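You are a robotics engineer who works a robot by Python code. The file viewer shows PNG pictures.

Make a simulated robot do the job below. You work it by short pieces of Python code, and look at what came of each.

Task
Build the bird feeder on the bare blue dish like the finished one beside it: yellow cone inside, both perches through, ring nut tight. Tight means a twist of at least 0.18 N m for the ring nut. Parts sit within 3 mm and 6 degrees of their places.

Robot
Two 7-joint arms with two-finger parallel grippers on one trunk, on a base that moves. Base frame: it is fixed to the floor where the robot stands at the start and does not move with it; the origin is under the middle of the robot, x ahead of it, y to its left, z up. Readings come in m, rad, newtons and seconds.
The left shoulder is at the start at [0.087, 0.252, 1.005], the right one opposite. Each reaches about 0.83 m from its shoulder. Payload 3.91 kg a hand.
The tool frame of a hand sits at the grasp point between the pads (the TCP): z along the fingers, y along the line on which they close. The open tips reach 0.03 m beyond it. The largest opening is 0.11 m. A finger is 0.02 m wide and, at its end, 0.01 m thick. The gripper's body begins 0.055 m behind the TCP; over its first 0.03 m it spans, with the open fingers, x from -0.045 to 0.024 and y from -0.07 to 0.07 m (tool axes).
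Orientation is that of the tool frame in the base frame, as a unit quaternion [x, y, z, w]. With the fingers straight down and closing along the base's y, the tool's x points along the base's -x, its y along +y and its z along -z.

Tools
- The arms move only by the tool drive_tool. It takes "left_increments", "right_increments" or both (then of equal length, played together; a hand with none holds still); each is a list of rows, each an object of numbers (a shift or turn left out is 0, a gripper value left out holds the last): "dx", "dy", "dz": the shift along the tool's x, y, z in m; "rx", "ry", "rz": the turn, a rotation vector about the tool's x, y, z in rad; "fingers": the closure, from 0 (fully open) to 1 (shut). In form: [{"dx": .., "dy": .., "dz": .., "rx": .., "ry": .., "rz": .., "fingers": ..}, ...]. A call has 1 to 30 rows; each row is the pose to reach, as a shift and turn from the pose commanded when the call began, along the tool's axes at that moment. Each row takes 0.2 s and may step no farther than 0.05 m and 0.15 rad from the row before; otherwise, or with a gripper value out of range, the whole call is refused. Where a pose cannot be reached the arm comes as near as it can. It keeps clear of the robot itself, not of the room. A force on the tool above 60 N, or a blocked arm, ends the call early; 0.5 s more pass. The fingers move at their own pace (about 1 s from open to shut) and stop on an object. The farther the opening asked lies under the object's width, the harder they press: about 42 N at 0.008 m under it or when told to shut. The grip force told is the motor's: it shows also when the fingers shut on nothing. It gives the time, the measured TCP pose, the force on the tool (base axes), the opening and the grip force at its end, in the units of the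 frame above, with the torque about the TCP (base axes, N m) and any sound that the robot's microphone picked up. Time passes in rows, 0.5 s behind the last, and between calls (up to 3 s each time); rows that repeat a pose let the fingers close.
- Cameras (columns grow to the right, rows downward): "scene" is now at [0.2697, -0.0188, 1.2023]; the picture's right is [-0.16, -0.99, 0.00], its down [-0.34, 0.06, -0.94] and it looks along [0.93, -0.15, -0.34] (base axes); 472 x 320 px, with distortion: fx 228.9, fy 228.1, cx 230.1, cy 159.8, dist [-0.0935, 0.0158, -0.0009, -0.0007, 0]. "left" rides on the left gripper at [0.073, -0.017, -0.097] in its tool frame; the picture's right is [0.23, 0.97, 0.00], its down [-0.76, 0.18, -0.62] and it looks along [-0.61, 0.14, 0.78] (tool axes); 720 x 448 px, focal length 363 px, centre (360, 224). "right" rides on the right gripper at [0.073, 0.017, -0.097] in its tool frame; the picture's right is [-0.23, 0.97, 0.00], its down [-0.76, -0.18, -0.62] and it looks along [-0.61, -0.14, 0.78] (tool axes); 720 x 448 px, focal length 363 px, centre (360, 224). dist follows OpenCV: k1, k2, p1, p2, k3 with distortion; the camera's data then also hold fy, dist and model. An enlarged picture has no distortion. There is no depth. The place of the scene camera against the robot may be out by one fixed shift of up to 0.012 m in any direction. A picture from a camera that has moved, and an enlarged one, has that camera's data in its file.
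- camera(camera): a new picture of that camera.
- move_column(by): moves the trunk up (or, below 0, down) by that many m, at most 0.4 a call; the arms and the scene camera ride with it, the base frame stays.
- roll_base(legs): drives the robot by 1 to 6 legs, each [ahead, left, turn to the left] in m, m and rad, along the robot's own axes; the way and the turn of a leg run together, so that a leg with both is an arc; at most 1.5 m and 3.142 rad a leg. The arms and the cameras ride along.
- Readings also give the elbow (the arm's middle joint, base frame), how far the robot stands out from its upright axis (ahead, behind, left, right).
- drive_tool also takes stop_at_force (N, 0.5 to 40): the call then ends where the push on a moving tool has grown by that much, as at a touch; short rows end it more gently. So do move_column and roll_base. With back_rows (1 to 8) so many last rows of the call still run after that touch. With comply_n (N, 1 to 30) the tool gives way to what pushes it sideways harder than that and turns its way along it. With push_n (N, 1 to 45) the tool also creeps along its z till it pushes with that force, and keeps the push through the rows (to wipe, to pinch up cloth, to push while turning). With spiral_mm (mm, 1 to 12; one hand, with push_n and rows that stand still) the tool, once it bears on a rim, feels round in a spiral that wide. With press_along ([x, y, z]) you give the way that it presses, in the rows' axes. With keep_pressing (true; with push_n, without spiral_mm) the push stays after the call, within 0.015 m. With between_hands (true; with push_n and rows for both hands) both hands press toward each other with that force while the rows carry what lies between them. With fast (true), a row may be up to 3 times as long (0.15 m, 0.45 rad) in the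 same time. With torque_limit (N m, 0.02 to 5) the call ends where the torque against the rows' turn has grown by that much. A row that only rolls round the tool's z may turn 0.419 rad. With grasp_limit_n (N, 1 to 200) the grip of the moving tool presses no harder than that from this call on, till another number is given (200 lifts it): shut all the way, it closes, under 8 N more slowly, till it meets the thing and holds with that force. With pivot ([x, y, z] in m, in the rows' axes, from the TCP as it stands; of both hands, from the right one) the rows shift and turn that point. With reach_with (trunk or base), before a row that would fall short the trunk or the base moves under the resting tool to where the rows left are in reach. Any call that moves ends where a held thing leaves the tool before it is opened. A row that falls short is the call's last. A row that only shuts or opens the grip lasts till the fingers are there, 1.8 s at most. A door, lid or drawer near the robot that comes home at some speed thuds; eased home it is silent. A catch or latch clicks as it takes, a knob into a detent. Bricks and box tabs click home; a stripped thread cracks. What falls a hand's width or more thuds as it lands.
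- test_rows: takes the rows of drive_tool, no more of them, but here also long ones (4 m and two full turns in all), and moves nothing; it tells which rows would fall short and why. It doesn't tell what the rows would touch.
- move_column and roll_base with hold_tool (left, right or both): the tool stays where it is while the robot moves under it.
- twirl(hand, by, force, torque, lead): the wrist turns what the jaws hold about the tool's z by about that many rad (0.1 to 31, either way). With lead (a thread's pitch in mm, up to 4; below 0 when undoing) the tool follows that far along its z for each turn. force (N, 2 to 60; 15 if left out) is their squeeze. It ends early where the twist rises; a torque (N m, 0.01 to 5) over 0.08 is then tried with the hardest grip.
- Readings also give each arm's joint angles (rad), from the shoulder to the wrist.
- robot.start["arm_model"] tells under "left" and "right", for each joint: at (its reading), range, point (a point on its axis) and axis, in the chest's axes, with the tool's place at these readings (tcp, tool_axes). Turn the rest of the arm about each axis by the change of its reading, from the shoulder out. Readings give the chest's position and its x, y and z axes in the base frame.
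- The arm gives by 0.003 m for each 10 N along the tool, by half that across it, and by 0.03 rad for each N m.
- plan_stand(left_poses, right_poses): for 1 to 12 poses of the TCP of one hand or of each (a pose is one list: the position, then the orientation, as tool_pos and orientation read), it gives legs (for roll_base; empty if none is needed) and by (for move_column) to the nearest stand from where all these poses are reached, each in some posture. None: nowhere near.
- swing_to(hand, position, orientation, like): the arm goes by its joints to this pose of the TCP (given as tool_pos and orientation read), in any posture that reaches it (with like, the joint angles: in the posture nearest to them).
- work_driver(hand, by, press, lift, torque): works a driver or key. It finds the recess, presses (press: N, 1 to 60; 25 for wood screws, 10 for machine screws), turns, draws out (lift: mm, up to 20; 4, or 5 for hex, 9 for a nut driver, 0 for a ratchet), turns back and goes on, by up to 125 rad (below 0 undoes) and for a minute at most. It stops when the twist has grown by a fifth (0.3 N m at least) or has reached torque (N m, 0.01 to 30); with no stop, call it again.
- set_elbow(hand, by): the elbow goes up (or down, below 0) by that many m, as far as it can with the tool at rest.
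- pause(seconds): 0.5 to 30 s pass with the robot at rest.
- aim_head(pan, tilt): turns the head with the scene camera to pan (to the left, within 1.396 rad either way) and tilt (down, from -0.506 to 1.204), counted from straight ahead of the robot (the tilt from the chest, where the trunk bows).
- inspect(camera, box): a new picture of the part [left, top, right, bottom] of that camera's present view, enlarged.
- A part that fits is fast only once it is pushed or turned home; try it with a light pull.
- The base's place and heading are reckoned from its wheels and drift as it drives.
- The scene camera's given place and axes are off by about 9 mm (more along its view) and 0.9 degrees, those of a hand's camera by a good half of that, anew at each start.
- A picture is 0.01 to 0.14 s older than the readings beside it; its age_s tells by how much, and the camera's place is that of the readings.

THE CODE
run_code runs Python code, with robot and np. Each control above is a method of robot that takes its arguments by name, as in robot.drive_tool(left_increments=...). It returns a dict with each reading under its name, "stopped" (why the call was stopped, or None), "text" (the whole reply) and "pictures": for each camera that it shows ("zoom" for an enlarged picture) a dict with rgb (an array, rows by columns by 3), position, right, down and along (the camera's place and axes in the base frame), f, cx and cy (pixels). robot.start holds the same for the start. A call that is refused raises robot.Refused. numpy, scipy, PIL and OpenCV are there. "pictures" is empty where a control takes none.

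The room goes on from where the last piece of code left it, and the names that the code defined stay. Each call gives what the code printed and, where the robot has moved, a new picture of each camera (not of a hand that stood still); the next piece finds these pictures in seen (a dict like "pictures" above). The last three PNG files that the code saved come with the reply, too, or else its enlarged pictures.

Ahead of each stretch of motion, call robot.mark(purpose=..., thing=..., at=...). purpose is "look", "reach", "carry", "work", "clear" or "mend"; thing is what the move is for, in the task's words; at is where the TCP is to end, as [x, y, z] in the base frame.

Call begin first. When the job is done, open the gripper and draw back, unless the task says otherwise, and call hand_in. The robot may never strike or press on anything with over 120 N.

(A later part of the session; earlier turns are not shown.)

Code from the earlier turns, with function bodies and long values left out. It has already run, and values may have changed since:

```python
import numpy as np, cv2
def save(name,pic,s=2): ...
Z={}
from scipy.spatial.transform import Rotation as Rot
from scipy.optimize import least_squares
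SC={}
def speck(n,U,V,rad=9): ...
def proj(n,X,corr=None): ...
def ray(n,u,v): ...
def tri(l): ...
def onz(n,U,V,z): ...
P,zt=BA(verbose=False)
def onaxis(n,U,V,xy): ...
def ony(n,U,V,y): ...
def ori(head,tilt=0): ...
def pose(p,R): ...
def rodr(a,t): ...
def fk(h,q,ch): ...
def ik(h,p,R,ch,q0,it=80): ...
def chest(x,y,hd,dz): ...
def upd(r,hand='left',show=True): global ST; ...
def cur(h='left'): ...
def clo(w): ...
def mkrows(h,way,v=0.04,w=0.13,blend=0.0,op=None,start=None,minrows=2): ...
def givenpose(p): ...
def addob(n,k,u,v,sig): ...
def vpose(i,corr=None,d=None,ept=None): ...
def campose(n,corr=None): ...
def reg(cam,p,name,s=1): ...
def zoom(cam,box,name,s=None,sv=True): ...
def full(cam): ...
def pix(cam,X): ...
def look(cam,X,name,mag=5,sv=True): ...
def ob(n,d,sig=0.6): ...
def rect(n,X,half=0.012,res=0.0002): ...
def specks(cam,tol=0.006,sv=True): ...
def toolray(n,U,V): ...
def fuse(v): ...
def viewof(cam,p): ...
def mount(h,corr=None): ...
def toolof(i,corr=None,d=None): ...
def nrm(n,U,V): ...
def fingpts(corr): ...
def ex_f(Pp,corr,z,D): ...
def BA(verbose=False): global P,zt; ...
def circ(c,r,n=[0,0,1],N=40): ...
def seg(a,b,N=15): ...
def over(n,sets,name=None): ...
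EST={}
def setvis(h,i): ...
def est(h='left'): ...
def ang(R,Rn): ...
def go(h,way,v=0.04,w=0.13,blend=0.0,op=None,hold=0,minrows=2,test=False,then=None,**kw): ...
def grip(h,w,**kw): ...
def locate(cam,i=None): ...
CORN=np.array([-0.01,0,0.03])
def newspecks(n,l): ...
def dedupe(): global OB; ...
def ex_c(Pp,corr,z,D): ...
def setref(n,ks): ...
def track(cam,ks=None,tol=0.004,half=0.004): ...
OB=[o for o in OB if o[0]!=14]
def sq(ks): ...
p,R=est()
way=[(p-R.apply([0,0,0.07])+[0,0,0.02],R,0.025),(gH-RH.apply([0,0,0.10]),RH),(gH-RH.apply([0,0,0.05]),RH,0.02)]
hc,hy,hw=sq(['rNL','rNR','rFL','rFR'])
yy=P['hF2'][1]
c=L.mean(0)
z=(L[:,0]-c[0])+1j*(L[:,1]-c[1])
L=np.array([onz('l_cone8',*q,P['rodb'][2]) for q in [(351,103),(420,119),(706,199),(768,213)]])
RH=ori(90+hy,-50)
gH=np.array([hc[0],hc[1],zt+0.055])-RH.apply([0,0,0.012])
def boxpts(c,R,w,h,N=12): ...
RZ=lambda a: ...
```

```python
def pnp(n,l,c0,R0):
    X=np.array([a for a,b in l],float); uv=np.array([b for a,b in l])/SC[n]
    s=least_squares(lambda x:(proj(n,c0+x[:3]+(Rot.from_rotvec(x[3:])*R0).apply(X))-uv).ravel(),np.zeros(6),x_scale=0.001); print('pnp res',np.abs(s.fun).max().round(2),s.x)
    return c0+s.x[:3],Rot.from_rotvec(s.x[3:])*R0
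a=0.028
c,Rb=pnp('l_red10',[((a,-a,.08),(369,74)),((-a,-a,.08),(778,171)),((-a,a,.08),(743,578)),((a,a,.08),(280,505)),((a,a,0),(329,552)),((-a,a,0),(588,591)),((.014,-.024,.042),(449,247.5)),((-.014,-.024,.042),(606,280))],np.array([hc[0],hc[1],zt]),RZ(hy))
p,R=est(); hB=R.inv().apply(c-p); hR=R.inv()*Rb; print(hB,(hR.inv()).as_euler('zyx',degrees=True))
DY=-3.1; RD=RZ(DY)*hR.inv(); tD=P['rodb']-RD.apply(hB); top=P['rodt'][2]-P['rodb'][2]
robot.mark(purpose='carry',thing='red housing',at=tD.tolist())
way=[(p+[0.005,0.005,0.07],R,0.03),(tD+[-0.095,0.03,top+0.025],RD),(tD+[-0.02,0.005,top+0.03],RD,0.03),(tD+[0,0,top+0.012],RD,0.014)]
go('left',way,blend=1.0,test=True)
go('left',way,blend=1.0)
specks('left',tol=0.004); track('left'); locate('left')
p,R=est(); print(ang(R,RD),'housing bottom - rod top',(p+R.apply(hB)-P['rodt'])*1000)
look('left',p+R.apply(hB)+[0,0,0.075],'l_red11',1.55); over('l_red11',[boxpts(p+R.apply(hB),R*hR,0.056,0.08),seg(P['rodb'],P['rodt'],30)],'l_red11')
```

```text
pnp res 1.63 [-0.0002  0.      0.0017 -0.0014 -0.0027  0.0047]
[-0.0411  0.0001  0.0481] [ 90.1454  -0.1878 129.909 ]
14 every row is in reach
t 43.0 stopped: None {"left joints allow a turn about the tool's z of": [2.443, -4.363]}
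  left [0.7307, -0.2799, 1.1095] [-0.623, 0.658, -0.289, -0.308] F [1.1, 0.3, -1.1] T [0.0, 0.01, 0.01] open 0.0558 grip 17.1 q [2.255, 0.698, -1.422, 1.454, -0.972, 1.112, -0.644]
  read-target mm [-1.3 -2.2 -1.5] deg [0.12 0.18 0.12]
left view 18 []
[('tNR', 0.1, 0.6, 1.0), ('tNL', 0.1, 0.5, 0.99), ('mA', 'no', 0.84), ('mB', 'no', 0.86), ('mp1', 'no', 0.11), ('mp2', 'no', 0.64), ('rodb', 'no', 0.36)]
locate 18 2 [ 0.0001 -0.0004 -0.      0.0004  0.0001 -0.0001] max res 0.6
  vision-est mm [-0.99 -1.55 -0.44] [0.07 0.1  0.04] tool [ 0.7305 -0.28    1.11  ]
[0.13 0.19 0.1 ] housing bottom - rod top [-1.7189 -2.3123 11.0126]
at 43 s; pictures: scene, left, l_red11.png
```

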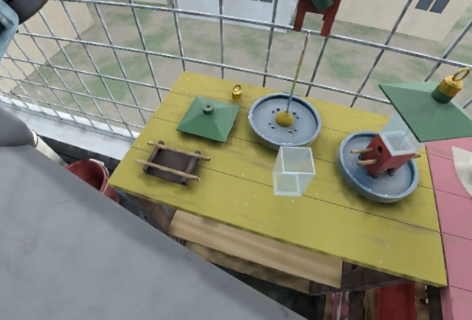

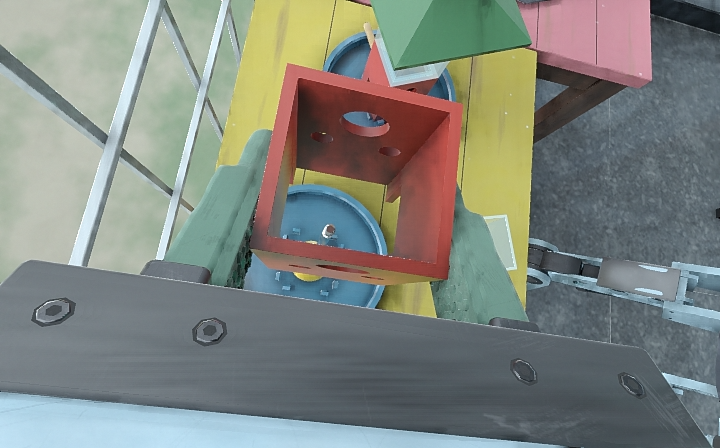

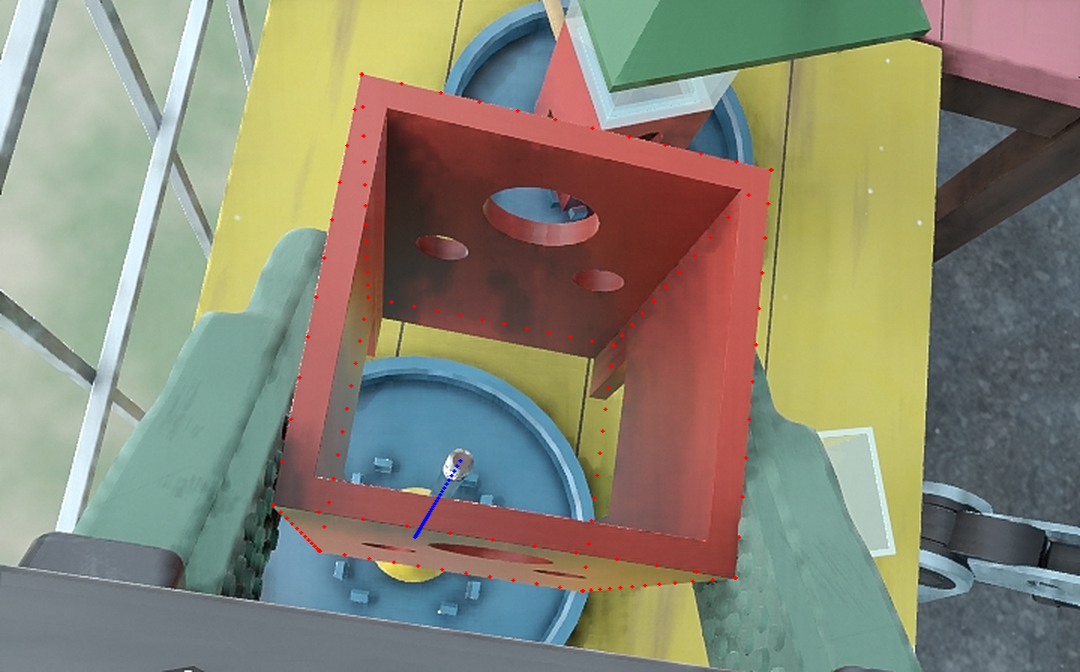

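```python
look('left',P['rodt'],'l_rod11',6)
go('left',[(tD+[0,0,0.06],RD,0.028),(tD+[0,0,0.018],RD,0.012)],blend=1,hold=1)
specks('left',tol=0.004); locate('left')
p,R=est(); print(ang(R,RD),'housing bottom - rod base',(p+R.apply(hB)-P['rodb'])*1000)
LUG=np.vstack([P['rodb']+RZ(DY+90*k).apply(seg([0.0288,s*0.017,0],[0.0288,s*0.025,0],4)) for k in range(4) for s in (1,-1)])
S=[boxpts(p+R.apply(hB),R*hR,0.056,0.08),seg(P['rodb'],P['rodt'],30),LUG,circ(P['rodb']+[0,0,0.012],0.022)]
look('left',p+R.apply(hB)+[0,0,0.03],'l_red12',2); over('l_red12',S,'l_red12')
specks('scene',tol=0.004); locate('scene')
look('scene',P['rodb']+[0,0,0.03],'s_red12',5); over('s_red12',S,'s_red12')
```

```text
t 45.7 stopped: None {"left joints allow a turn about the tool's z of": [2.094, -4.712]}
  left [0.7365, -0.2783, 0.8934] [-0.622, 0.66, -0.29, -0.305] F [0.1, -0.1, -1.2] T [-0.03, 0.03, 0.0] open 0.0558 grip 17.6 q [1.885, 0.724, -1.51, 1.489, -1.084, 0.819, -0.89]
  read-target mm [ 4.5 -0.6  0.1] deg [ 0.29 -0.22  0.03]
left view 19 [('s14', [0.6, -0.2]), ('s19', [0.7, -0.4])]
locate 19 2 [ 0.0008  0.0003  0.0004 -0.      0.0003  0.0003] max res 1.3
  vision-est mm [-0.95  0.65 -0.43] [-0.    0.01  0.05] tool [ 0.7356 -0.2776  0.893 ]
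[ 0.29 -0.21  0.08] housing bottom - rod base [ 3.813   0.4015 17.6391]
scene view 12 [('s1', [0.1, 0.1]), ('s12', [0.0, 0.1]), ('s13', [0.0, 0.1]), ('s14', [0.0, 0.0]), ('s15', [-0.0, -0.0]), ('s19', [0.0, -0.1]), ('s2', [0.1, 0.1]), ('s3', [0.1, 0.1]), ('s30', [0.1, 0.1]), ('s31', [0.1, 0.1]), ('s32', [0.2, 0.1]), ('s36', [0.0, 0.0]), ('s4', [0.2, 0.1]), ('s5', [0.1, 0.1]), ('s6', [0.0, 0.0]), ('s8', [0.1, 0.0]), ('s9', [0.1, 0.0])]
locate 12 34 [ 0.0001 -0.0005  0.0009  0.0002  0.0001 -0.0001] max res 1.6
at 46 s; pictures: scene, left, l_rod11.png, l_red12.png, s_red12.png
```

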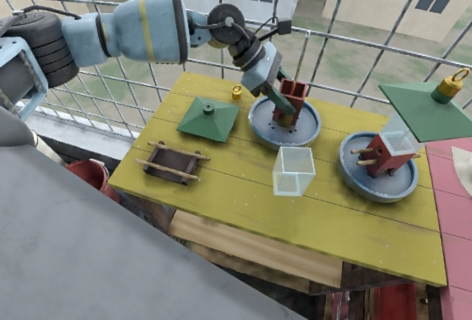

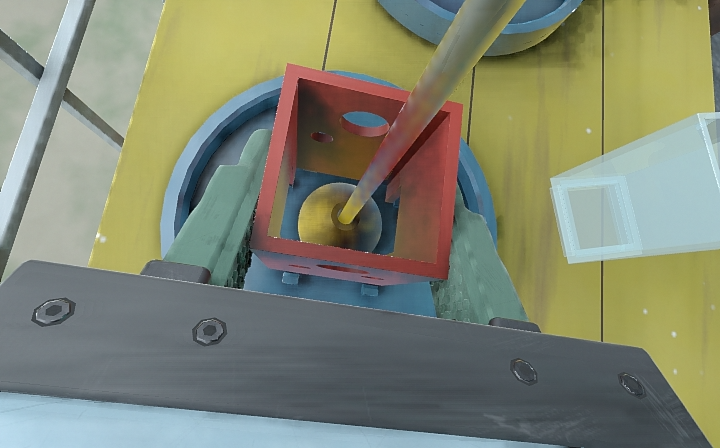

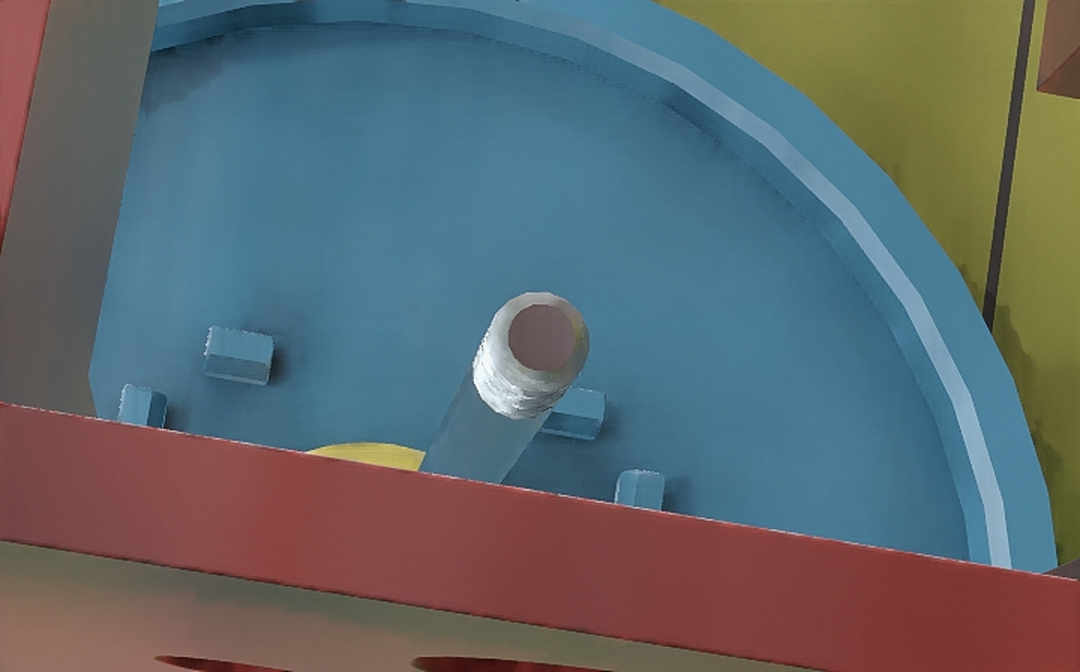

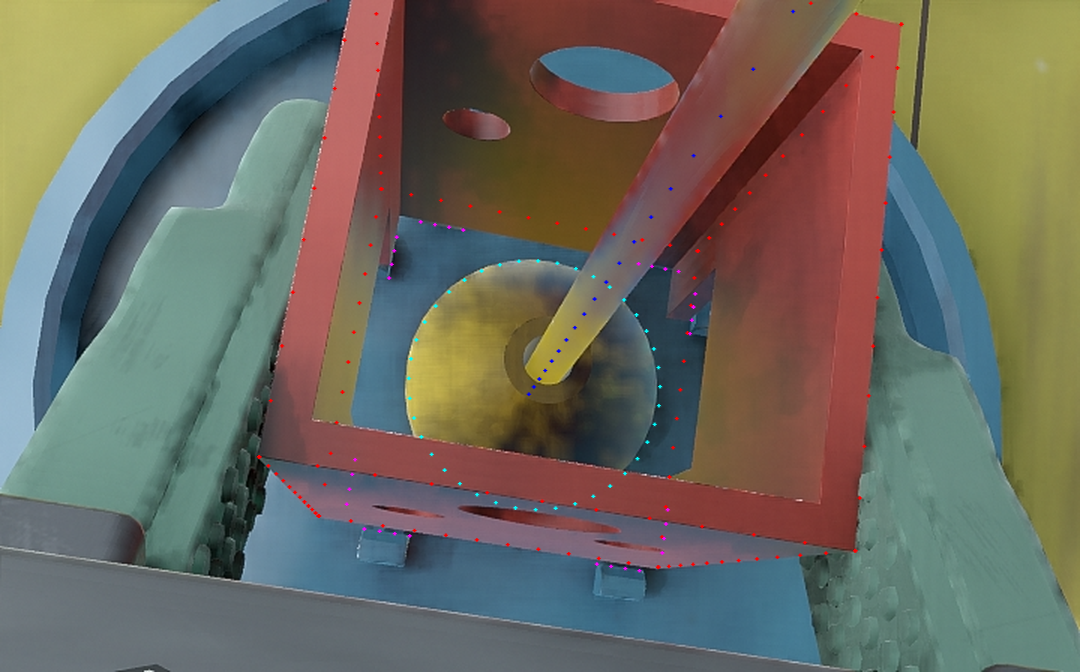

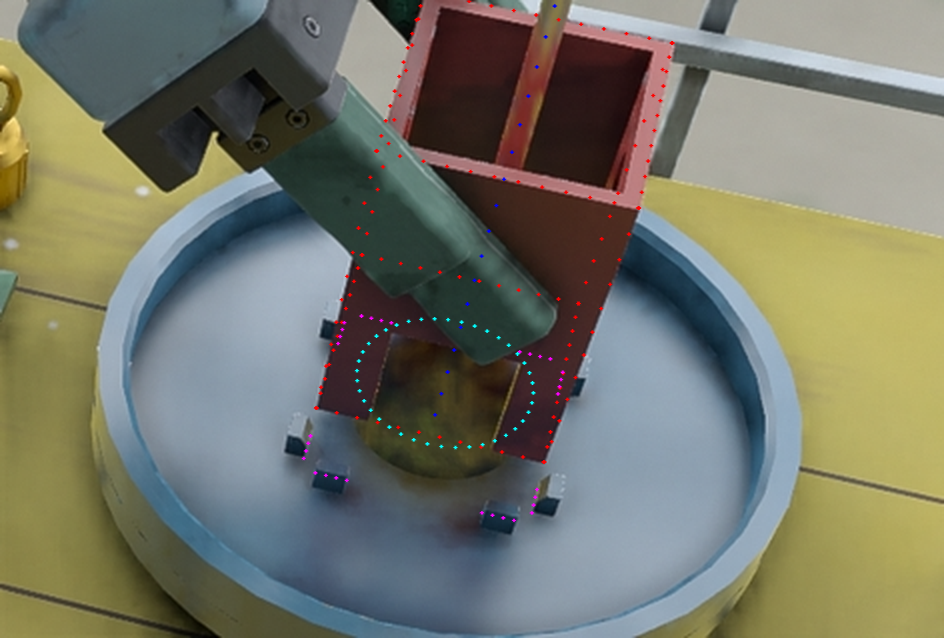

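```python
ob('l_rod11',dict(rodt=(541.5,337.5)))
newspecks('left_full',[(102,238),(645,311),(674,334),(701,7),(675,371)]); specks('left',tol=0.003); specks('scene',tol=0.003); dedupe()
p,R=est(); tD=P['rodb']-R.apply(hB)
go('left',[(tD+[0,0,0.013],R,0.003),(tD+[0,0,-0.001],R,0.003)],stop_at_force=4,hold=2)
specks('left',tol=0.004); locate('left')
p,R=est(); print(ang(R,RD),'housing bottom - rod base',(p+R.apply(hB)-P['rodb'])*1000)
S=[boxpts(P['rodb'],RZ(DY),0.056,0.08),seg(P['rodb'],P['rodt'],30),LUG]
look('left',p+R.apply(hB)+[0,0,0.03],'l_red13',2); over('l_red13',S,'l_red13')
look('scene',P['rodb']+[0,0,0.035],'s_red13',5); over('s_red13',S,'s_red13')
```

```text
left view 19 [('s14', [0.0, 0.0]), ('s19', [0.0, -0.0]), ('s42', [-0.2, 0.3]), ('s43', [-0.0, 0.2]), ('s44', [1.7, 1.4])]
scene view 12 [('s1', [0.0, -0.0]), ('s12', [0.0, 0.0]), ('s13', [0.0, 0.1]), ('s14', [0.0, 0.0]), ('s15', [-0.0, -0.0]), ('s19', [0.0, -0.0]), ('s2', [0.0, 0.0]), ('s3', [0.1, 0.1]), ('s30', [0.1, 0.1]), ('s31', [0.0, 0.0]), ('s32', [0.1, 0.0]), ('s36', [0.0, 0.0]), ('s4', [0.1, 0.1]), ('s5', [0.1, 0.1]), ('s6', [0.0, 0.0]), ('s9', [0.1, 0.0]), ('s42', [-0.2, 0.4]), ('s43', [-0.0, 0.2]), ('s44', [1.7, 1.7])]
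t 48.4 stopped: stopped in row 11 (left hand): the force on the tool changed by as much as was asked; the commanded pose now lies on the row's line, as far along as the tool got {'left_mean force': [0.3, -0.99, 2.96], 'right_mean force': [-0.37, -0.15, 0.09], "left joints allow a turn about the tool's z of": [2.094, -4.887], 'stopped in row 11 (left hand)': "the force on the tool changed by as much as was asked; the commanded pose now lies on the row's line, as far along as the tool got"}
  left [0.7326, -0.2764, 0.8761] [-0.622, 0.658, -0.293, -0.307] F [0.8, 0.1, 0.3] T [-0.02, 0.04, 0.04] open 0.0558 grip 17.3 q [1.847, 0.726, -1.506, 1.487, -1.087, 0.794, -0.913]
  read-target mm [0.9 1.6 1.8] deg [-0.43  0.    0.13]
left view 20 [('s14', [-0.1, 1.3]), ('s19', [0.1, 0.9]), ('s42', [-0.3, 1.5]), ('s43', [-0.1, 1.4])]
locate 20 4 [ 0.0005 -0.0011  0.001   0.      0.0005  0.0001] max res 3.8
  vision-est mm [-0.32 -0.74 -0.48] [ 0.05  0.1  -0.04] tool [ 0.7323 -0.2771  0.8756]
[-0.1  -0.11  0.17] housing bottom - rod base [0.4435 0.4862 0.3575]
at 48 s; pictures: scene, left, l_red13.png, s_red13.png
```

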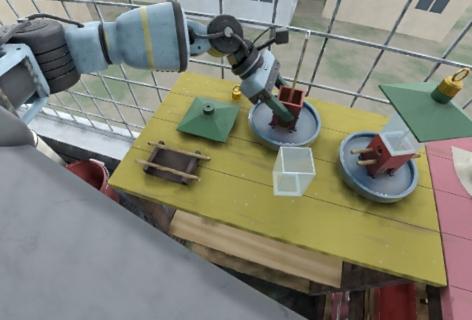

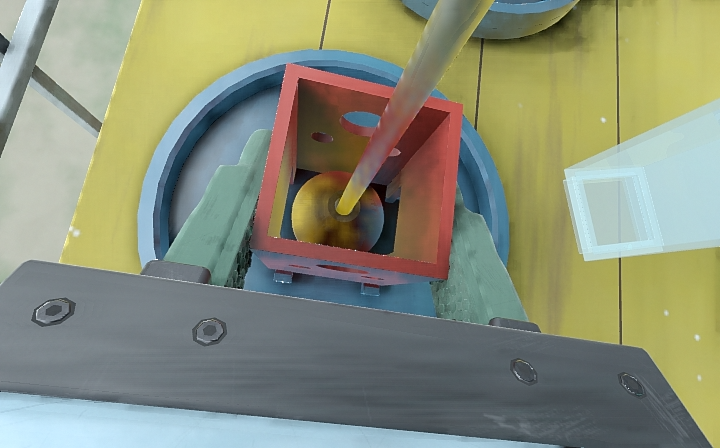

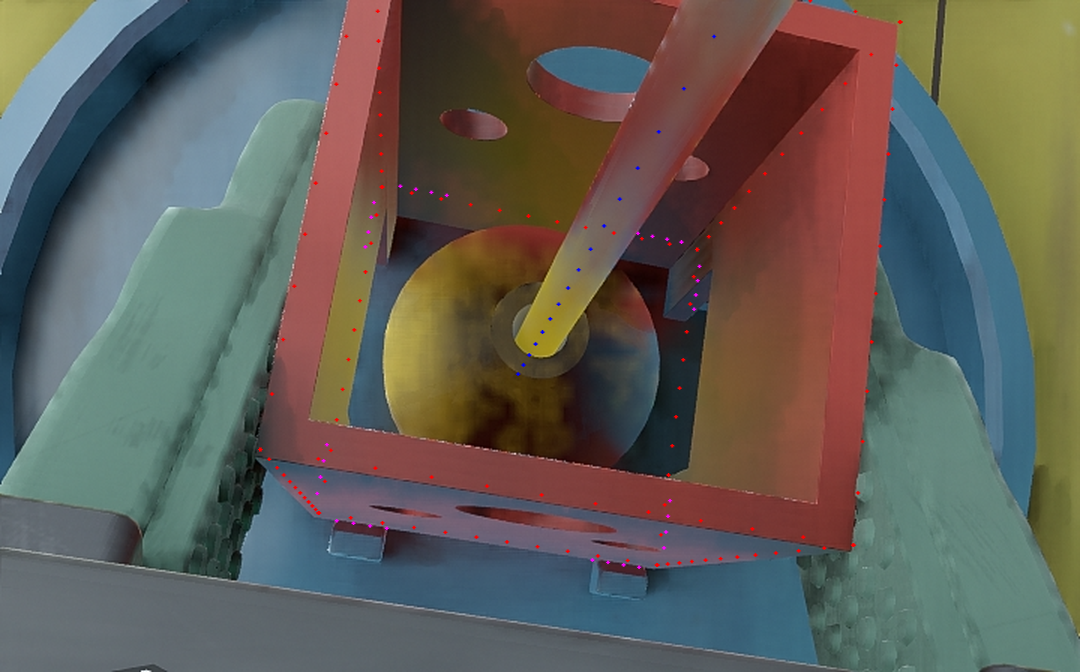

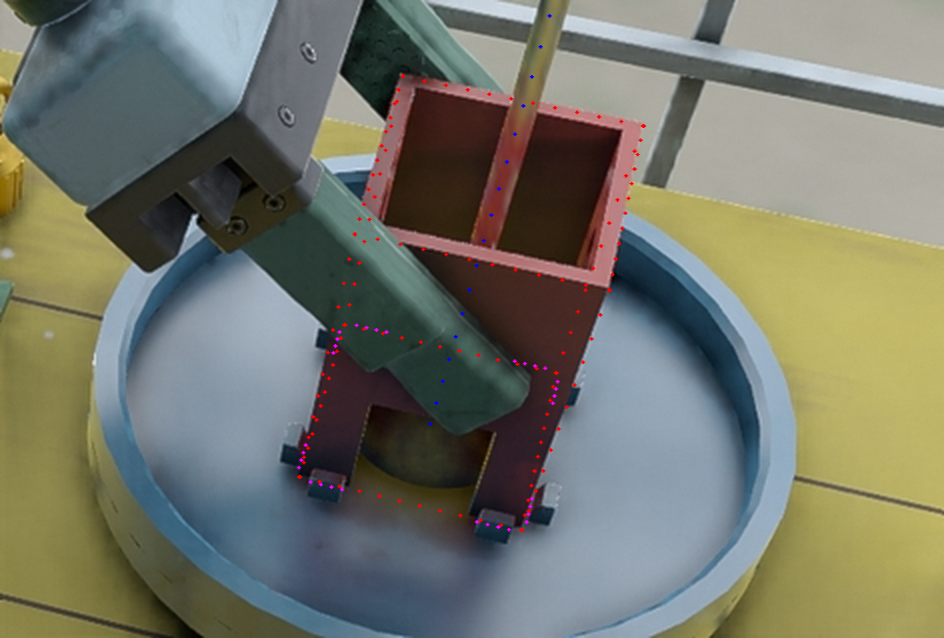

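```python
OB=[o for o in OB if o[1] not in('s44','s45')]; P={k:v for k,v in P.items() if k not in('s44','s45')}
print(P['p1L'],P['p1R'],P['p2L'])
RP=ori(90-3.2,-50); u=RZ(-3.2).apply([0,-1,0]); gP=P['p2L']+0.010*u-[0,0,0.0095]-RP.apply(CORN); p,R=est()
robot.mark(purpose='clear',thing='red housing',at=(p-R.apply([0,0,0.075])).tolist())
grip('left',0.072)
way=[(p-R.apply([0,0,0.075]),R,0.025),(gP+[0.02,-0.02,0.075],RP),(gP+[0,0,0.028],RP,0.02)]
rows=mkrows('left',way,blend=1.2,start=est())
for i,w in enumerate(rows): w['fingers']=clo(0.072 if i<5 else 0.026)
def play(h,rows,**kw):
    p0,R0=est(h); r=upd(robot.drive_tool(**{h+'_increments':rows},**kw),h); p,R=cur(h); l=rows[-1]
    pt=p0+R0.apply([l['dx'],l['dy'],l['dz']]); Rt=R0*Rot.from_rotvec([l['rx'],l['ry'],l['rz']]); print('  read-target mm',((p-pt)*1000).round(1),'deg',ang(R,Rt)); EST[h]=(p,R); return r
robot.mark(purpose='reach',thing='first perch',at=gP.tolist())
play('left',rows)
specks('left',tol=0.004); locate('left'); specks('scene',tol=0.004); dedupe(); locate('scene')
look('left',(P['p1L']+P['p2L'])/2+[0,-0.055,0],'l_p14',1.4)
look('scene',P['rodb']+[0,0,0.04],'s_red14',6)
look('scene',(P['p2L']+P['p1R'])/2,'s_p14',4.5)
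```

```text
[0.5282 0.0074 0.8192] [ 0.5198 -0.143   0.8198] [0.5792 0.0017 0.8192]
t 49.0 stopped: None {'left_mean force': [-0.22, -0.13, 0.2], 'right_mean force': [0.0, -0.06, 0.19], "left joints allow a turn about the tool's z of": [2.094, -4.887]}
  left [0.7325, -0.2764, 0.8759] [-0.622, 0.658, -0.293, -0.307] F [-0.5, -0.6, -0.9] T [0.0, 0.05, 0.0] open 0.0719 grip 0.0 q [1.847, 0.726, -1.506, 1.489, -1.087, 0.794, -0.913]
t 52.2 stopped: None {"left joints allow a turn about the tool's z of": [1.571, -4.363]}
  left [0.5804, 0.0082, 0.8636] [-0.622, 0.659, -0.292, -0.305] F [-0.7, 0.0, 0.9] T [0.01, -0.03, 0.02] open 0.0277 grip 0.0 q [1.585, 1.639, -1.456, 2.026, -0.766, 0.867, -1.473]
  read-target mm [ 0.8 -0.1 -1.1] deg [ 0.02 -0.31  0.04]
left view 21 [('s1', [1.4, 0.0]), ('s13', [0.8, 0.2]), ('s2', [1.5, -0.0])]
locate 21 3 [ 0.0006  0.      0.001   0.      0.0005 -0.0005] max res 1.7
  vision-est mm [-0.84  0.68 -0.19] [ 0.04  0.09 -0.03] tool [0.5796 0.0089 0.8634]
scene view 12 [('s1', [0.0, 0.0]), ('s12', [0.0, 0.1]), ('s13', [-0.0, 0.1]), ('s14', [0.0, 0.1]), ('s15', [-0.0, 0.0]), ('s19', [0.0, -0.0]), ('s2', [0.0, 0.1]), ('s3', [0.1, 0.1]), ('s30', [0.1, 0.1]), ('s31', [0.0, 0.0]), ('s32', [0.1, 0.1]), ('s36', [0.0, 0.0]), ('s4', [0.1, 0.1]), ('s5', [0.1, 0.1]), ('s6', [-0.0, 0.0]), ('s8', [0.1, 0.0]), ('s9', [0.1, 0.0]), ('s42', [-0.2, 0.4]), ('s43', [-0.0, 0.2])]
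locate 12 19 [ 0.0004 -0.0005  0.001   0.0002 -0.0002 -0.0002] max res 2.6
at 52 s; pictures: scene, left, l_p14.png, s_red14.png, s_p14.png
```

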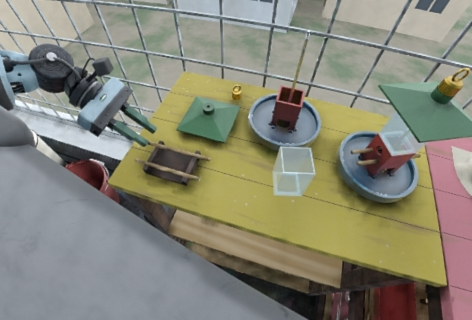

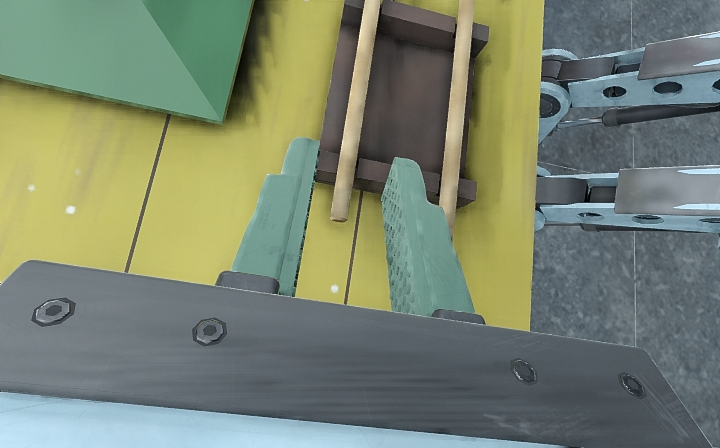

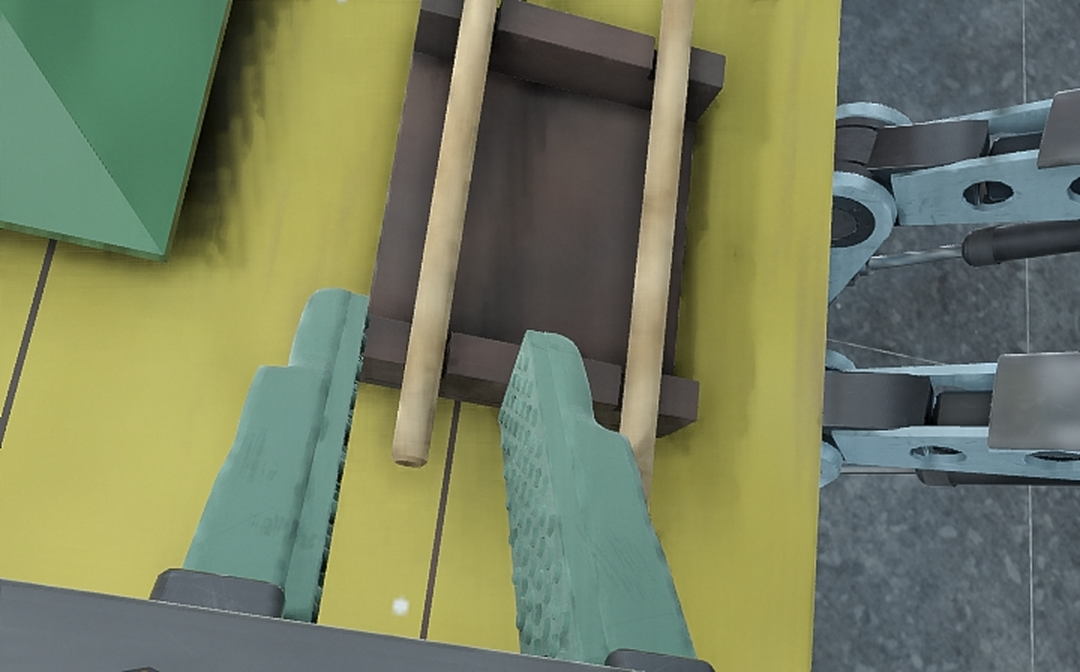

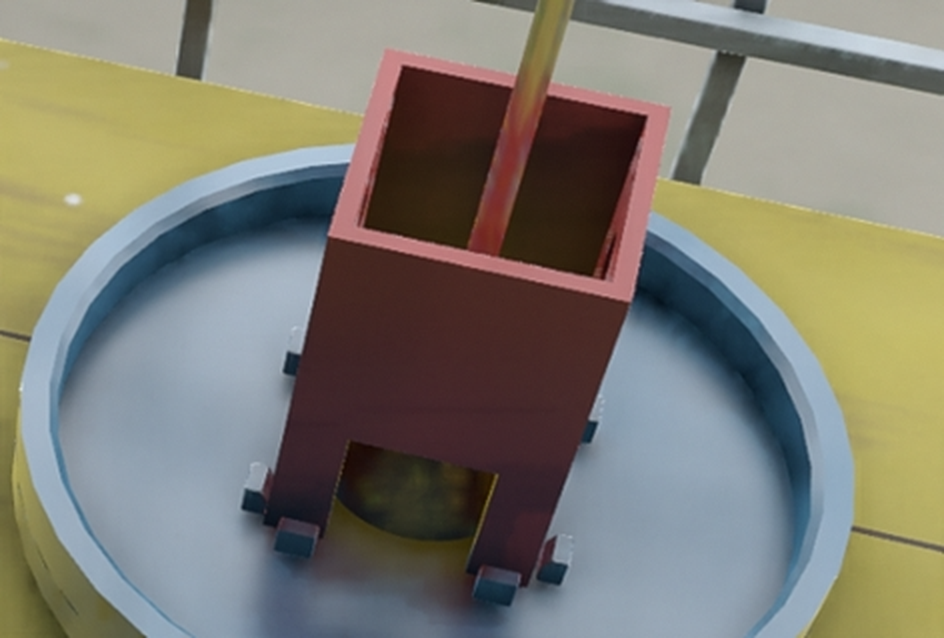

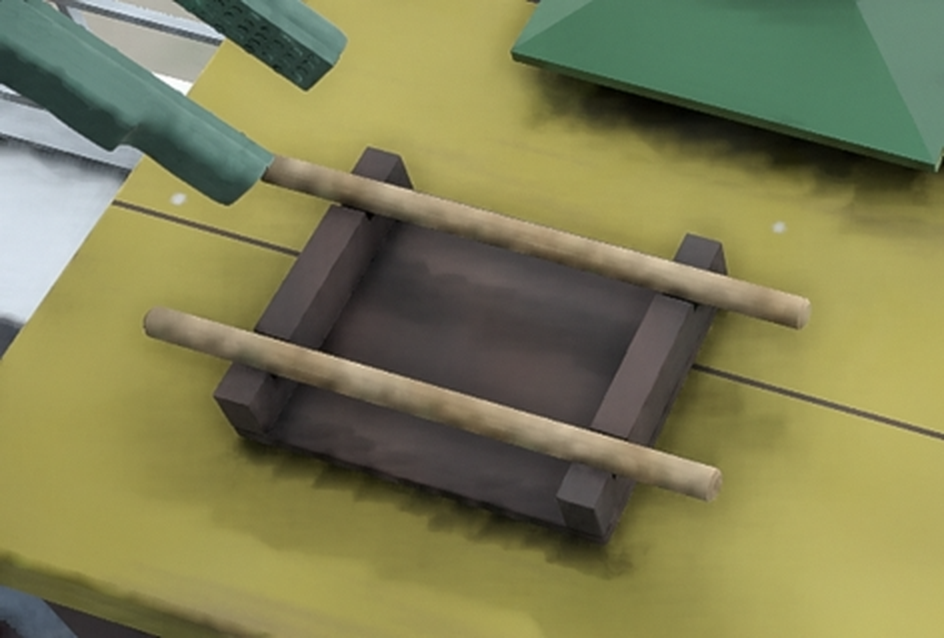

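```python
from scipy.ndimage import map_coordinates, gaussian_filter1d
ob('l_p14',dict(p2L=(409,463),gNL=(165,256))); ob('s_p14',dict(gNL=(512,51),gNR=(937,163),p1R=(714,485),p2R=(804,314))); ob('perch0',dict(p2R=(825,173)),1); ob('l_perch2',dict(p2R=(535,56),p1R=(703,116)),1.5)
BA(['p1L','p1R','p2L','p2R','rodb','rodt']); setvis('left',21)
def edge(n,uv,nr,rng):
    t=np.arange(-rng,rng+.01,0.25); pts=uv+t[:,None]*nr-0.5; a=Z[n]['rgb']; H,W=a.shape[:2]
    if pts.min()<1 or pts[:,0].max()>W-2 or pts[:,1].max()>H-2: return None
    tn=np.array([-nr[1],nr[0]]); g=0
    for c in range(3):
        v=np.mean([map_coordinates(a[...,c],(pts+k*tn)[:,::-1].T,order=1,output=float) for k in(-2,-1,0,1,2)],0); g=g+gaussian_filter1d(v,3,order=1)**2
    g=np.sqrt(g); i=g.argmax()
    if g[i]<1.0 or i<2 or i>len(t)-3: return None
    return uv+(t[i]+0.125*(g[i-1]-g[i+1])/(g[i-1]-2*g[i]+g[i+1]))*nr
def fitrod(ns,a,b,r=0.004,rng=(0.002,0.0008),span=(0.05,0.95),pri=0.003):
    a=np.array(a,float);b=np.array(b,float); a0,b0=a.copy(),b.copy()
    for rg in rng:
        ax=(b-a)/np.linalg.norm(b-a); O=[];D=[];cnt={}
        for n in ns:
            o,_=campose(n)
            for s in np.linspace(*span,40):
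                X=a+s*(b-a); m=np.cross(ax,X-o); m/=np.linalg.norm(m)
                for sg in(1,-1):
                    uv=proj(n,X+sg*r*m); tn=proj(n,X+sg*r*m+0.001*ax)-uv; nr=np.array([-tn[1],tn[0]])/np.linalg.norm(tn)
                    e=edge(n,uv,nr,max(2.5,rg*Z[n]['f']/np.linalg.norm(X-o)))
                    if e is not None: oo,d=ray(n,*e); O.append(oo);D.append(d); cnt[n]=cnt.get(n,0)+1
        O=np.array(O);D=np.array(D); e1=np.cross(ax,[0,0,1] if abs(ax[2])<.9 else [0,1,0]); e1/=np.linalg.norm(e1); e2=np.cross(e1,ax)
        ab=lambda x:(a0+x[0]*e1+x[1]*e2,b0+x[2]*e1+x[3]*e2)
        def f(x):
            A,B=ab(x); m=np.cross(D,B-A); m/=np.linalg.norm(m,axis=1)[:,None]; return np.r_[(np.abs(((O-A)*m).sum(1))-r-x[4])/0.0001,x[:4]/pri,x[4]/0.0002]
        s=least_squares(f,np.zeros(5),loss='cauchy',x_scale=0.001); a,b=ab(s.x)
    print('fitrod',cnt,'r',round(r+s.x[4],5),'med res mm',round(np.median(np.abs(s.fun))*0.1,3),a,b,'yaw',np.degrees(np.arctan2(b[0]-a[0],-(b[1]-a[1]))).round(2),'pitch',np.degrees(np.arcsin((b-a)[2]/np.linalg.norm(b-a))).round(2)); return a,b
A2,B2=fitrod(['l_p14','s_p14'],P['p2L'],P['p2R']); A1,B1=fitrod(['l_p14','s_p14'],P['p1L'],P['p1R'])
def fitflat(l,c0,yaw):
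    s=least_squares(lambda x:np.concatenate([proj(n,c0+x[:3]+RZ(yaw+x[3]).apply(X))-np.array(uv)/SC[n] for n,X,uv in l]+[[x[2]/0.0002]]),np.zeros(4)); print('flat res',np.abs(s.fun).max().round(2),s.x); return c0+s.x[:3],yaw+s.x[3]
a=0.028
HC,HY=fitflat([('s_red14',*q) for q in [((a,a,.08),(385,49)),((a,-a,.08),(671,108)),((-a,-a,.08),(629,302)),((-a,a,.08),(329,236)),((-a,a,0),(264,524)),((-a,-a,0),(529,587))]],P['rodb'],DY); print(HC,HY)
over('s_red14',[boxpts(HC,RZ(HY),0.056,0.08)])
```

```text
bad [((1, 'mp1'), [3.8, -1.0]), ((1, 'mp2'), [3.6, -1.1])]
extra [ 0.2 -0.1]
scene [ 0.0063  0.0096  0.0042 -0.0126 -0.0048 -0.0145] sd [0.0005 0.0005 0.0006 0.0006 0.0008 0.0007]
left [ 0.0025  0.0003  0.0017 -0.0031  0.0029  0.0024] sd [0.0002 0.0002 0.0004 0.0006 0.0006 0.0008]
right [ 0.0009  0.0013  0.007  -0.0038  0.005  -0.0019] sd [0.0007 0.0007 0.0007 0.0009 0.001  0.0011]
view d rms [0.0004 0.0005 0.0006 0.0006 0.0005 0.0003] last [ 0.0004  0.      0.0007  0.0001  0.0004 -0.0003]
zt 0.7991 0.0004 rms 0.58
p1L [0.5286 0.0075 0.8194] [0.0004 0.0004 0.0006]
p1R [ 0.5207 -0.1424  0.8195] [0.0004 0.0004 0.0006]
p2L [0.5797 0.0017 0.8194] [0.0003 0.0003 0.0005]
p2R [ 0.5718 -0.1481  0.8197] [0.0004 0.0004 0.0006]
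rodb [ 0.7315 -0.288   0.8132] [0.0003 0.0003 0.0006]
rodt [ 0.7315 -0.2878  1.0368] [0.0003 0.0003 0.0004]
fitrod {'l_p14': 65, 's_p14': 80} r 0.00408 med res mm 0.036 [0.5798 0.0017 0.8191] [ 0.572  -0.1481  0.8191] yaw -2.99 pitch -0.01
fitrod {'l_p14': 73, 's_p14': 80} r 0.00408 med res mm 0.025 [0.5289 0.0074 0.8191] [ 0.5208 -0.1424  0.8193] yaw -3.08 pitch 0.07
flat res 0.98 [ 0.0008  0.0004 -0.      0.1243]
[ 0.7322 -0.2876  0.8131] -2.975701906853037
at 52 s; pictures: s_red14_o.png
```

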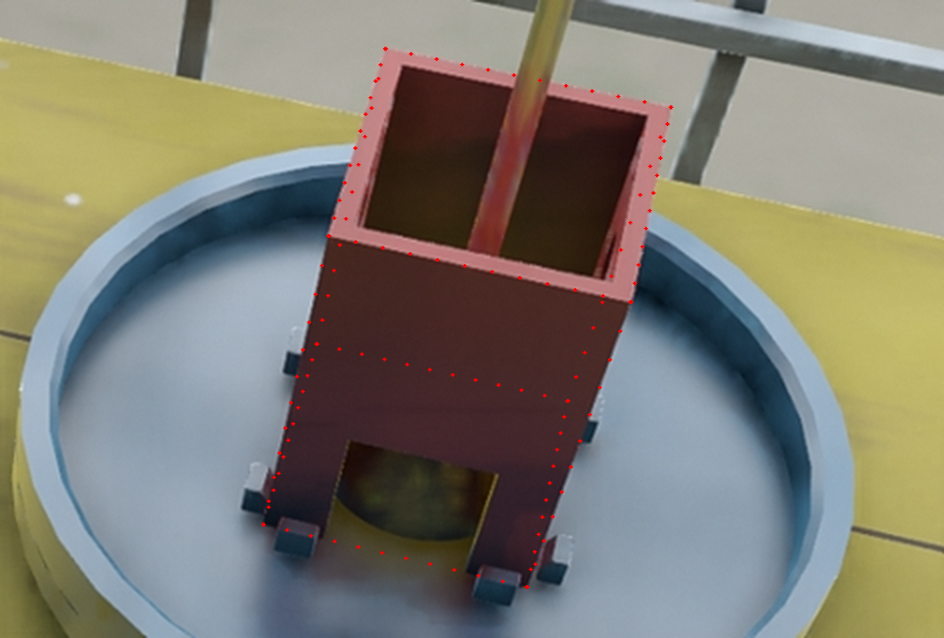

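```python
RP=ori(90-3.0,-50); u=(B2-A2)/np.linalg.norm(B2-A2); gP=A2+0.010*u-[0,0,0.0095]-RP.apply(CORN); print(ang(est()[1],RP))
go('left',[(gP,RP)],v=0.01,op=0.02)
grip('left',0.0,grasp_limit_n=15)
specks('left',tol=0.004); locate('left'); print((est()[0]-gP)*1000,ang(est()[1],RP))
specks('scene',tol=0.004); dedupe(); locate('scene')
zoom('left',[200,0,560,224],'l_p15'); look('scene',(A2+B2)/2,'s_p15',5)
A2,B2=fitrod(['l_p15','s_p15'],A2,B2,span=(0.2,0.97))
```

```text
[ 0.05 -0.23 -0.2 ]
t 53.5 stopped: None {"left joints allow a turn about the tool's z of": [1.396, -4.538]}
  left [0.5808, 0.0095, 0.8381] [-0.622, 0.658, -0.29, -0.309] F [-0.1, 0.6, 0.2] T [0.03, 0.03, 0.04] open 0.0199 grip 0.0 q [1.543, 1.602, -1.487, 1.986, -0.75, 0.831, -1.538]
  read-target mm [0.6 1.2 1.6] deg [-0.15  0.17 -0.3 ]
t 54.6 stopped: None {'left_mean force': [-0.11, -0.14, -0.11], 'right_mean force': [-0.05, 0.1, -0.15], "left joints allow a turn about the tool's z of": [1.396, -4.538]}
  left [0.5807, 0.0095, 0.838] [-0.622, 0.658, -0.29, -0.309] F [0.9, 0.4, 1.0] T [0.0, 0.02, -0.01] open 0.0068 grip 32.1 q [1.543, 1.602, -1.487, 1.986, -0.75, 0.831, -1.538]
left view 22 [('s1', [1.4, -0.3])]
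locate 22 1 [ 0.0007  0.0003  0.0007 -0.0001  0.0005 -0.0001] max res 1.2
  vision-est mm [-0.32  0.94  0.21] [ 0.04  0.13 -0.08] tool [0.5801 0.0096 0.8373]
[-0.1     1.3712  0.7593] [-0.04  0.21 -0.23]
scene view 12 [('s1', [-0.0, -0.0]), ('s12', [-0.0, -0.1]), ('s13', [-0.1, -0.1]), ('s14', [0.0, -0.1]), ('s15', [-0.0, -0.1]), ('s19', [-0.0, -0.0]), ('s2', [-0.0, -0.1]), ('s3', [0.0, -0.0]), ('s30', [0.0, 0.0]), ('s31', [0.0, -0.1]), ('s32', [0.1, -0.1]), ('s36', [0.0, -0.0]), ('s4', [0.1, -0.0]), ('s42', [0.0, -0.0]), ('s43', [0.0, -0.0]), ('s5', [0.0, 0.0]), ('s6', [-0.1, -0.1]), ('s8', [-0.0, -0.0]), ('s9', [-0.0, -0.1])]
locate 12 23 [ 0.0002 -0.0006  0.0011  0.0004  0.0001 -0.0002] max res 1.8
fitrod {'l_p15': 44, 's_p15': 80} r 0.00405 med res mm 0.029 [0.5795 0.0017 0.8191] [ 0.5718 -0.1481  0.819 ] yaw -2.94 pitch -0.01
at 55 s; pictures: scene, left, l_p15.png, s_p15.png
```

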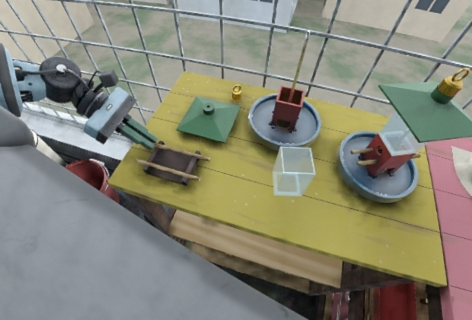

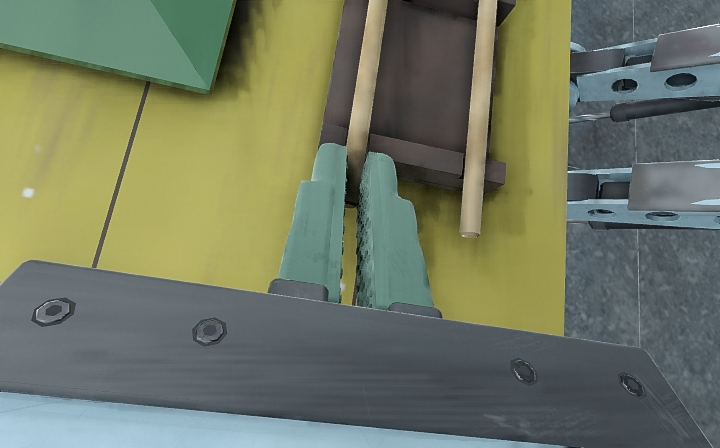

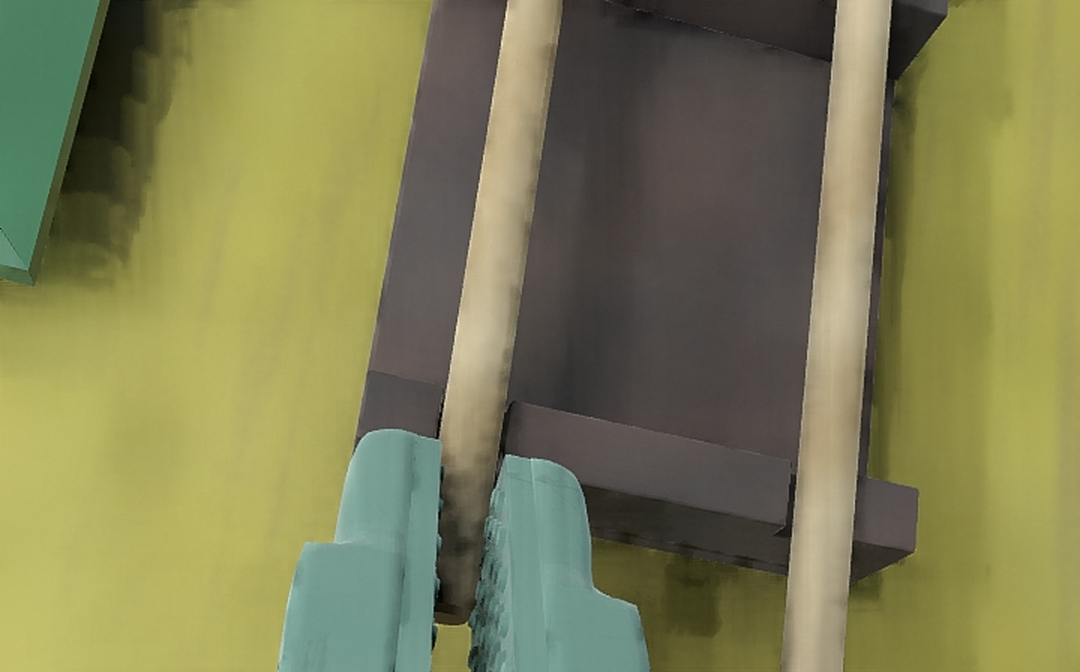

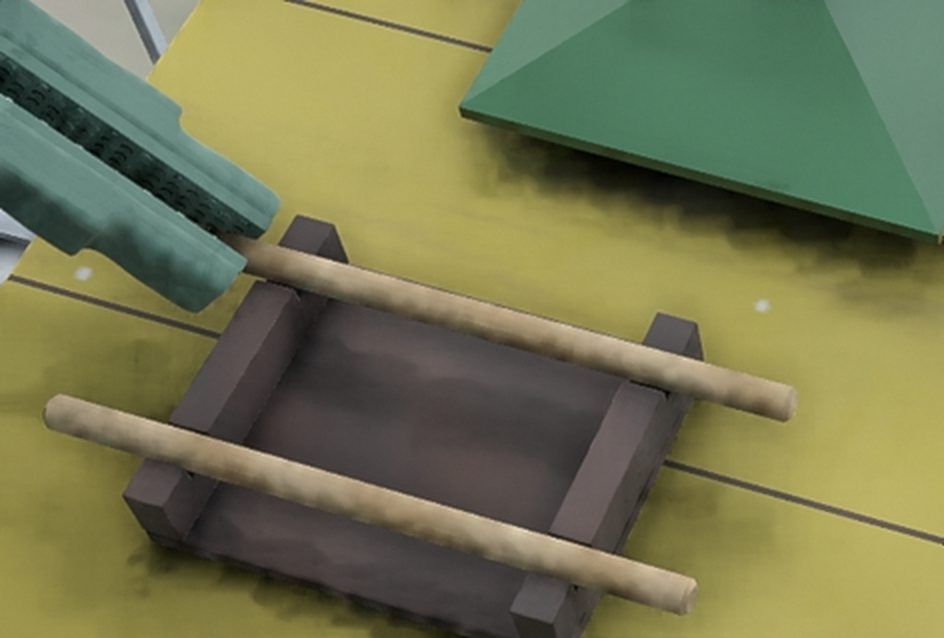

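```python
p,R=est(); pA=R.inv().apply(A2-p); pB=R.inv().apply(B2-p); print(pA,pB)
def H(x,y,z): return HC+RZ(HY).apply([x,y,z])
def inH(X): return RZ(HY).inv().apply(X-HC)
tI=H(0.014,0.028+0.010,0.042)-R.apply(pB)
robot.mark(purpose='carry',thing='first perch',at=(H(0.014,-0.075,0.042)-R.apply(pB)).tolist())
n=RZ(HY).apply([0,1,0])
go('left',[(p+[0,0,0.02],R,0.015),(p+[0.015,0,0.06],R,0.03),(tI+0.035*n+[-0.005,0,0.026],R),(tI+0.018*n,R,0.015),(tI,R,0.008)],blend=0.8,hold=1)
def perchcheck(hx,tag,span=(0.2,0.95),sc=True):
    specks('left',tol=0.004); locate('left')
    specks('scene',tol=0.004); dedupe(); locate('scene')
    p,R=est(); A,B=p+R.apply(pA),p+R.apply(pB); print('by hand: tail',(inH(A)-[hx,0,0.042])*1000,'tip',(inH(B)-[hx,0,0.042])*1000)
    zoom('left',[190,0,550,224],'l_'+tag); look('scene',0.4*A+0.6*B,'s_'+tag,4.5)
    A,B=fitrod(['l_'+tag,'s_'+tag],A,B,span=span); print('fit: tail',(inH(A)-[hx,0,0.042])*1000,'tip',(inH(B)-[hx,0,0.042])*1000)
    S=[boxpts(HC,RZ(HY),0.056,0.08),seg(A,B,30),circ(B,0.003,B-A,16),circ(H(hx,0.028,0.042),0.0045,n,20)]
    over('l_'+tag,S,'l_'+tag); over('s_'+tag,S,'s_'+tag); return A,B
A,B=perchcheck(0.014,'p16')
```

```text
[-0.0089  0.0001  0.0178] [ 0.0874 -0.0007  0.1328]
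t 57.5 stopped: None {"left joints allow a turn about the tool's z of": [1.745, -4.712]}
  left [0.7589, -0.0924, 0.8741] [-0.622, 0.658, -0.29, -0.309] F [0.3, -0.5, -0.3] T [-0.02, 0.0, -0.01] open 0.0067 grip 32.4 q [1.789, 1.04, -1.442, 1.401, -0.848, 1.047, -1.311]
  read-target mm [2.4 0.2 0.7] deg [-0.11 -0.05 -0.07]
left view 23 [('s12', [0.1, -0.2]), ('s14', [0.2, -0.0]), ('s36', [0.0, -0.2]), ('s4', [0.1, -0.6]), ('s42', [-0.0, -0.1]), ('s43', [0.1, -0.0]), ('s5', [0.1, -0.6]), ('s6', [-0.0, -0.6]), ('s8', [-0.1, -0.7])]
locate 23 9 [-0.0001  0.0004 -0.0001 -0.0005  0.0007 -0.0015] max res 1.5
  vision-est mm [1.25 0.36 0.27] [0.01 0.05 0.05] tool [ 0.7586 -0.0922  0.8739]
scene view 24 [('s1', [-1.0, -0.1]), ('s12', [-1.1, -0.2]), ('s13', [-1.1, -0.0]), ('s14', [-1.1, -0.2]), ('s15', [-1.1, -0.3]), ('s19', [-1.1, -0.3]), ('s2', [-1.0, -0.1]), ('s3', [-0.9, -0.1]), ('s36', [-1.0, -0.2]), ('s42', [-1.0, -0.3]), ('s43', [-1.0, -0.2]), ('s9', [-1.0, -0.2])]
locate 24 12 [-0.     -0.0007  0.0008  0.0003  0.0002 -0.0001] max res 1.3
by hand: tail [  1.9743 188.5856   0.5481] tip [ 2.1146 38.5307  0.6442]
fitrod {'l_p16': 45, 's_p16': 80} r 0.00405 med res mm 0.023 [ 0.7581 -0.1001  0.8561] [ 0.75   -0.2499  0.8557] yaw -3.08 pitch -0.14
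fit: tail [  2.0464 188.5846   0.9164] tip [ 1.7862 38.5315  0.5515]
at 58 s; pictures: scene, left, l_p16.png, s_p16.png
```

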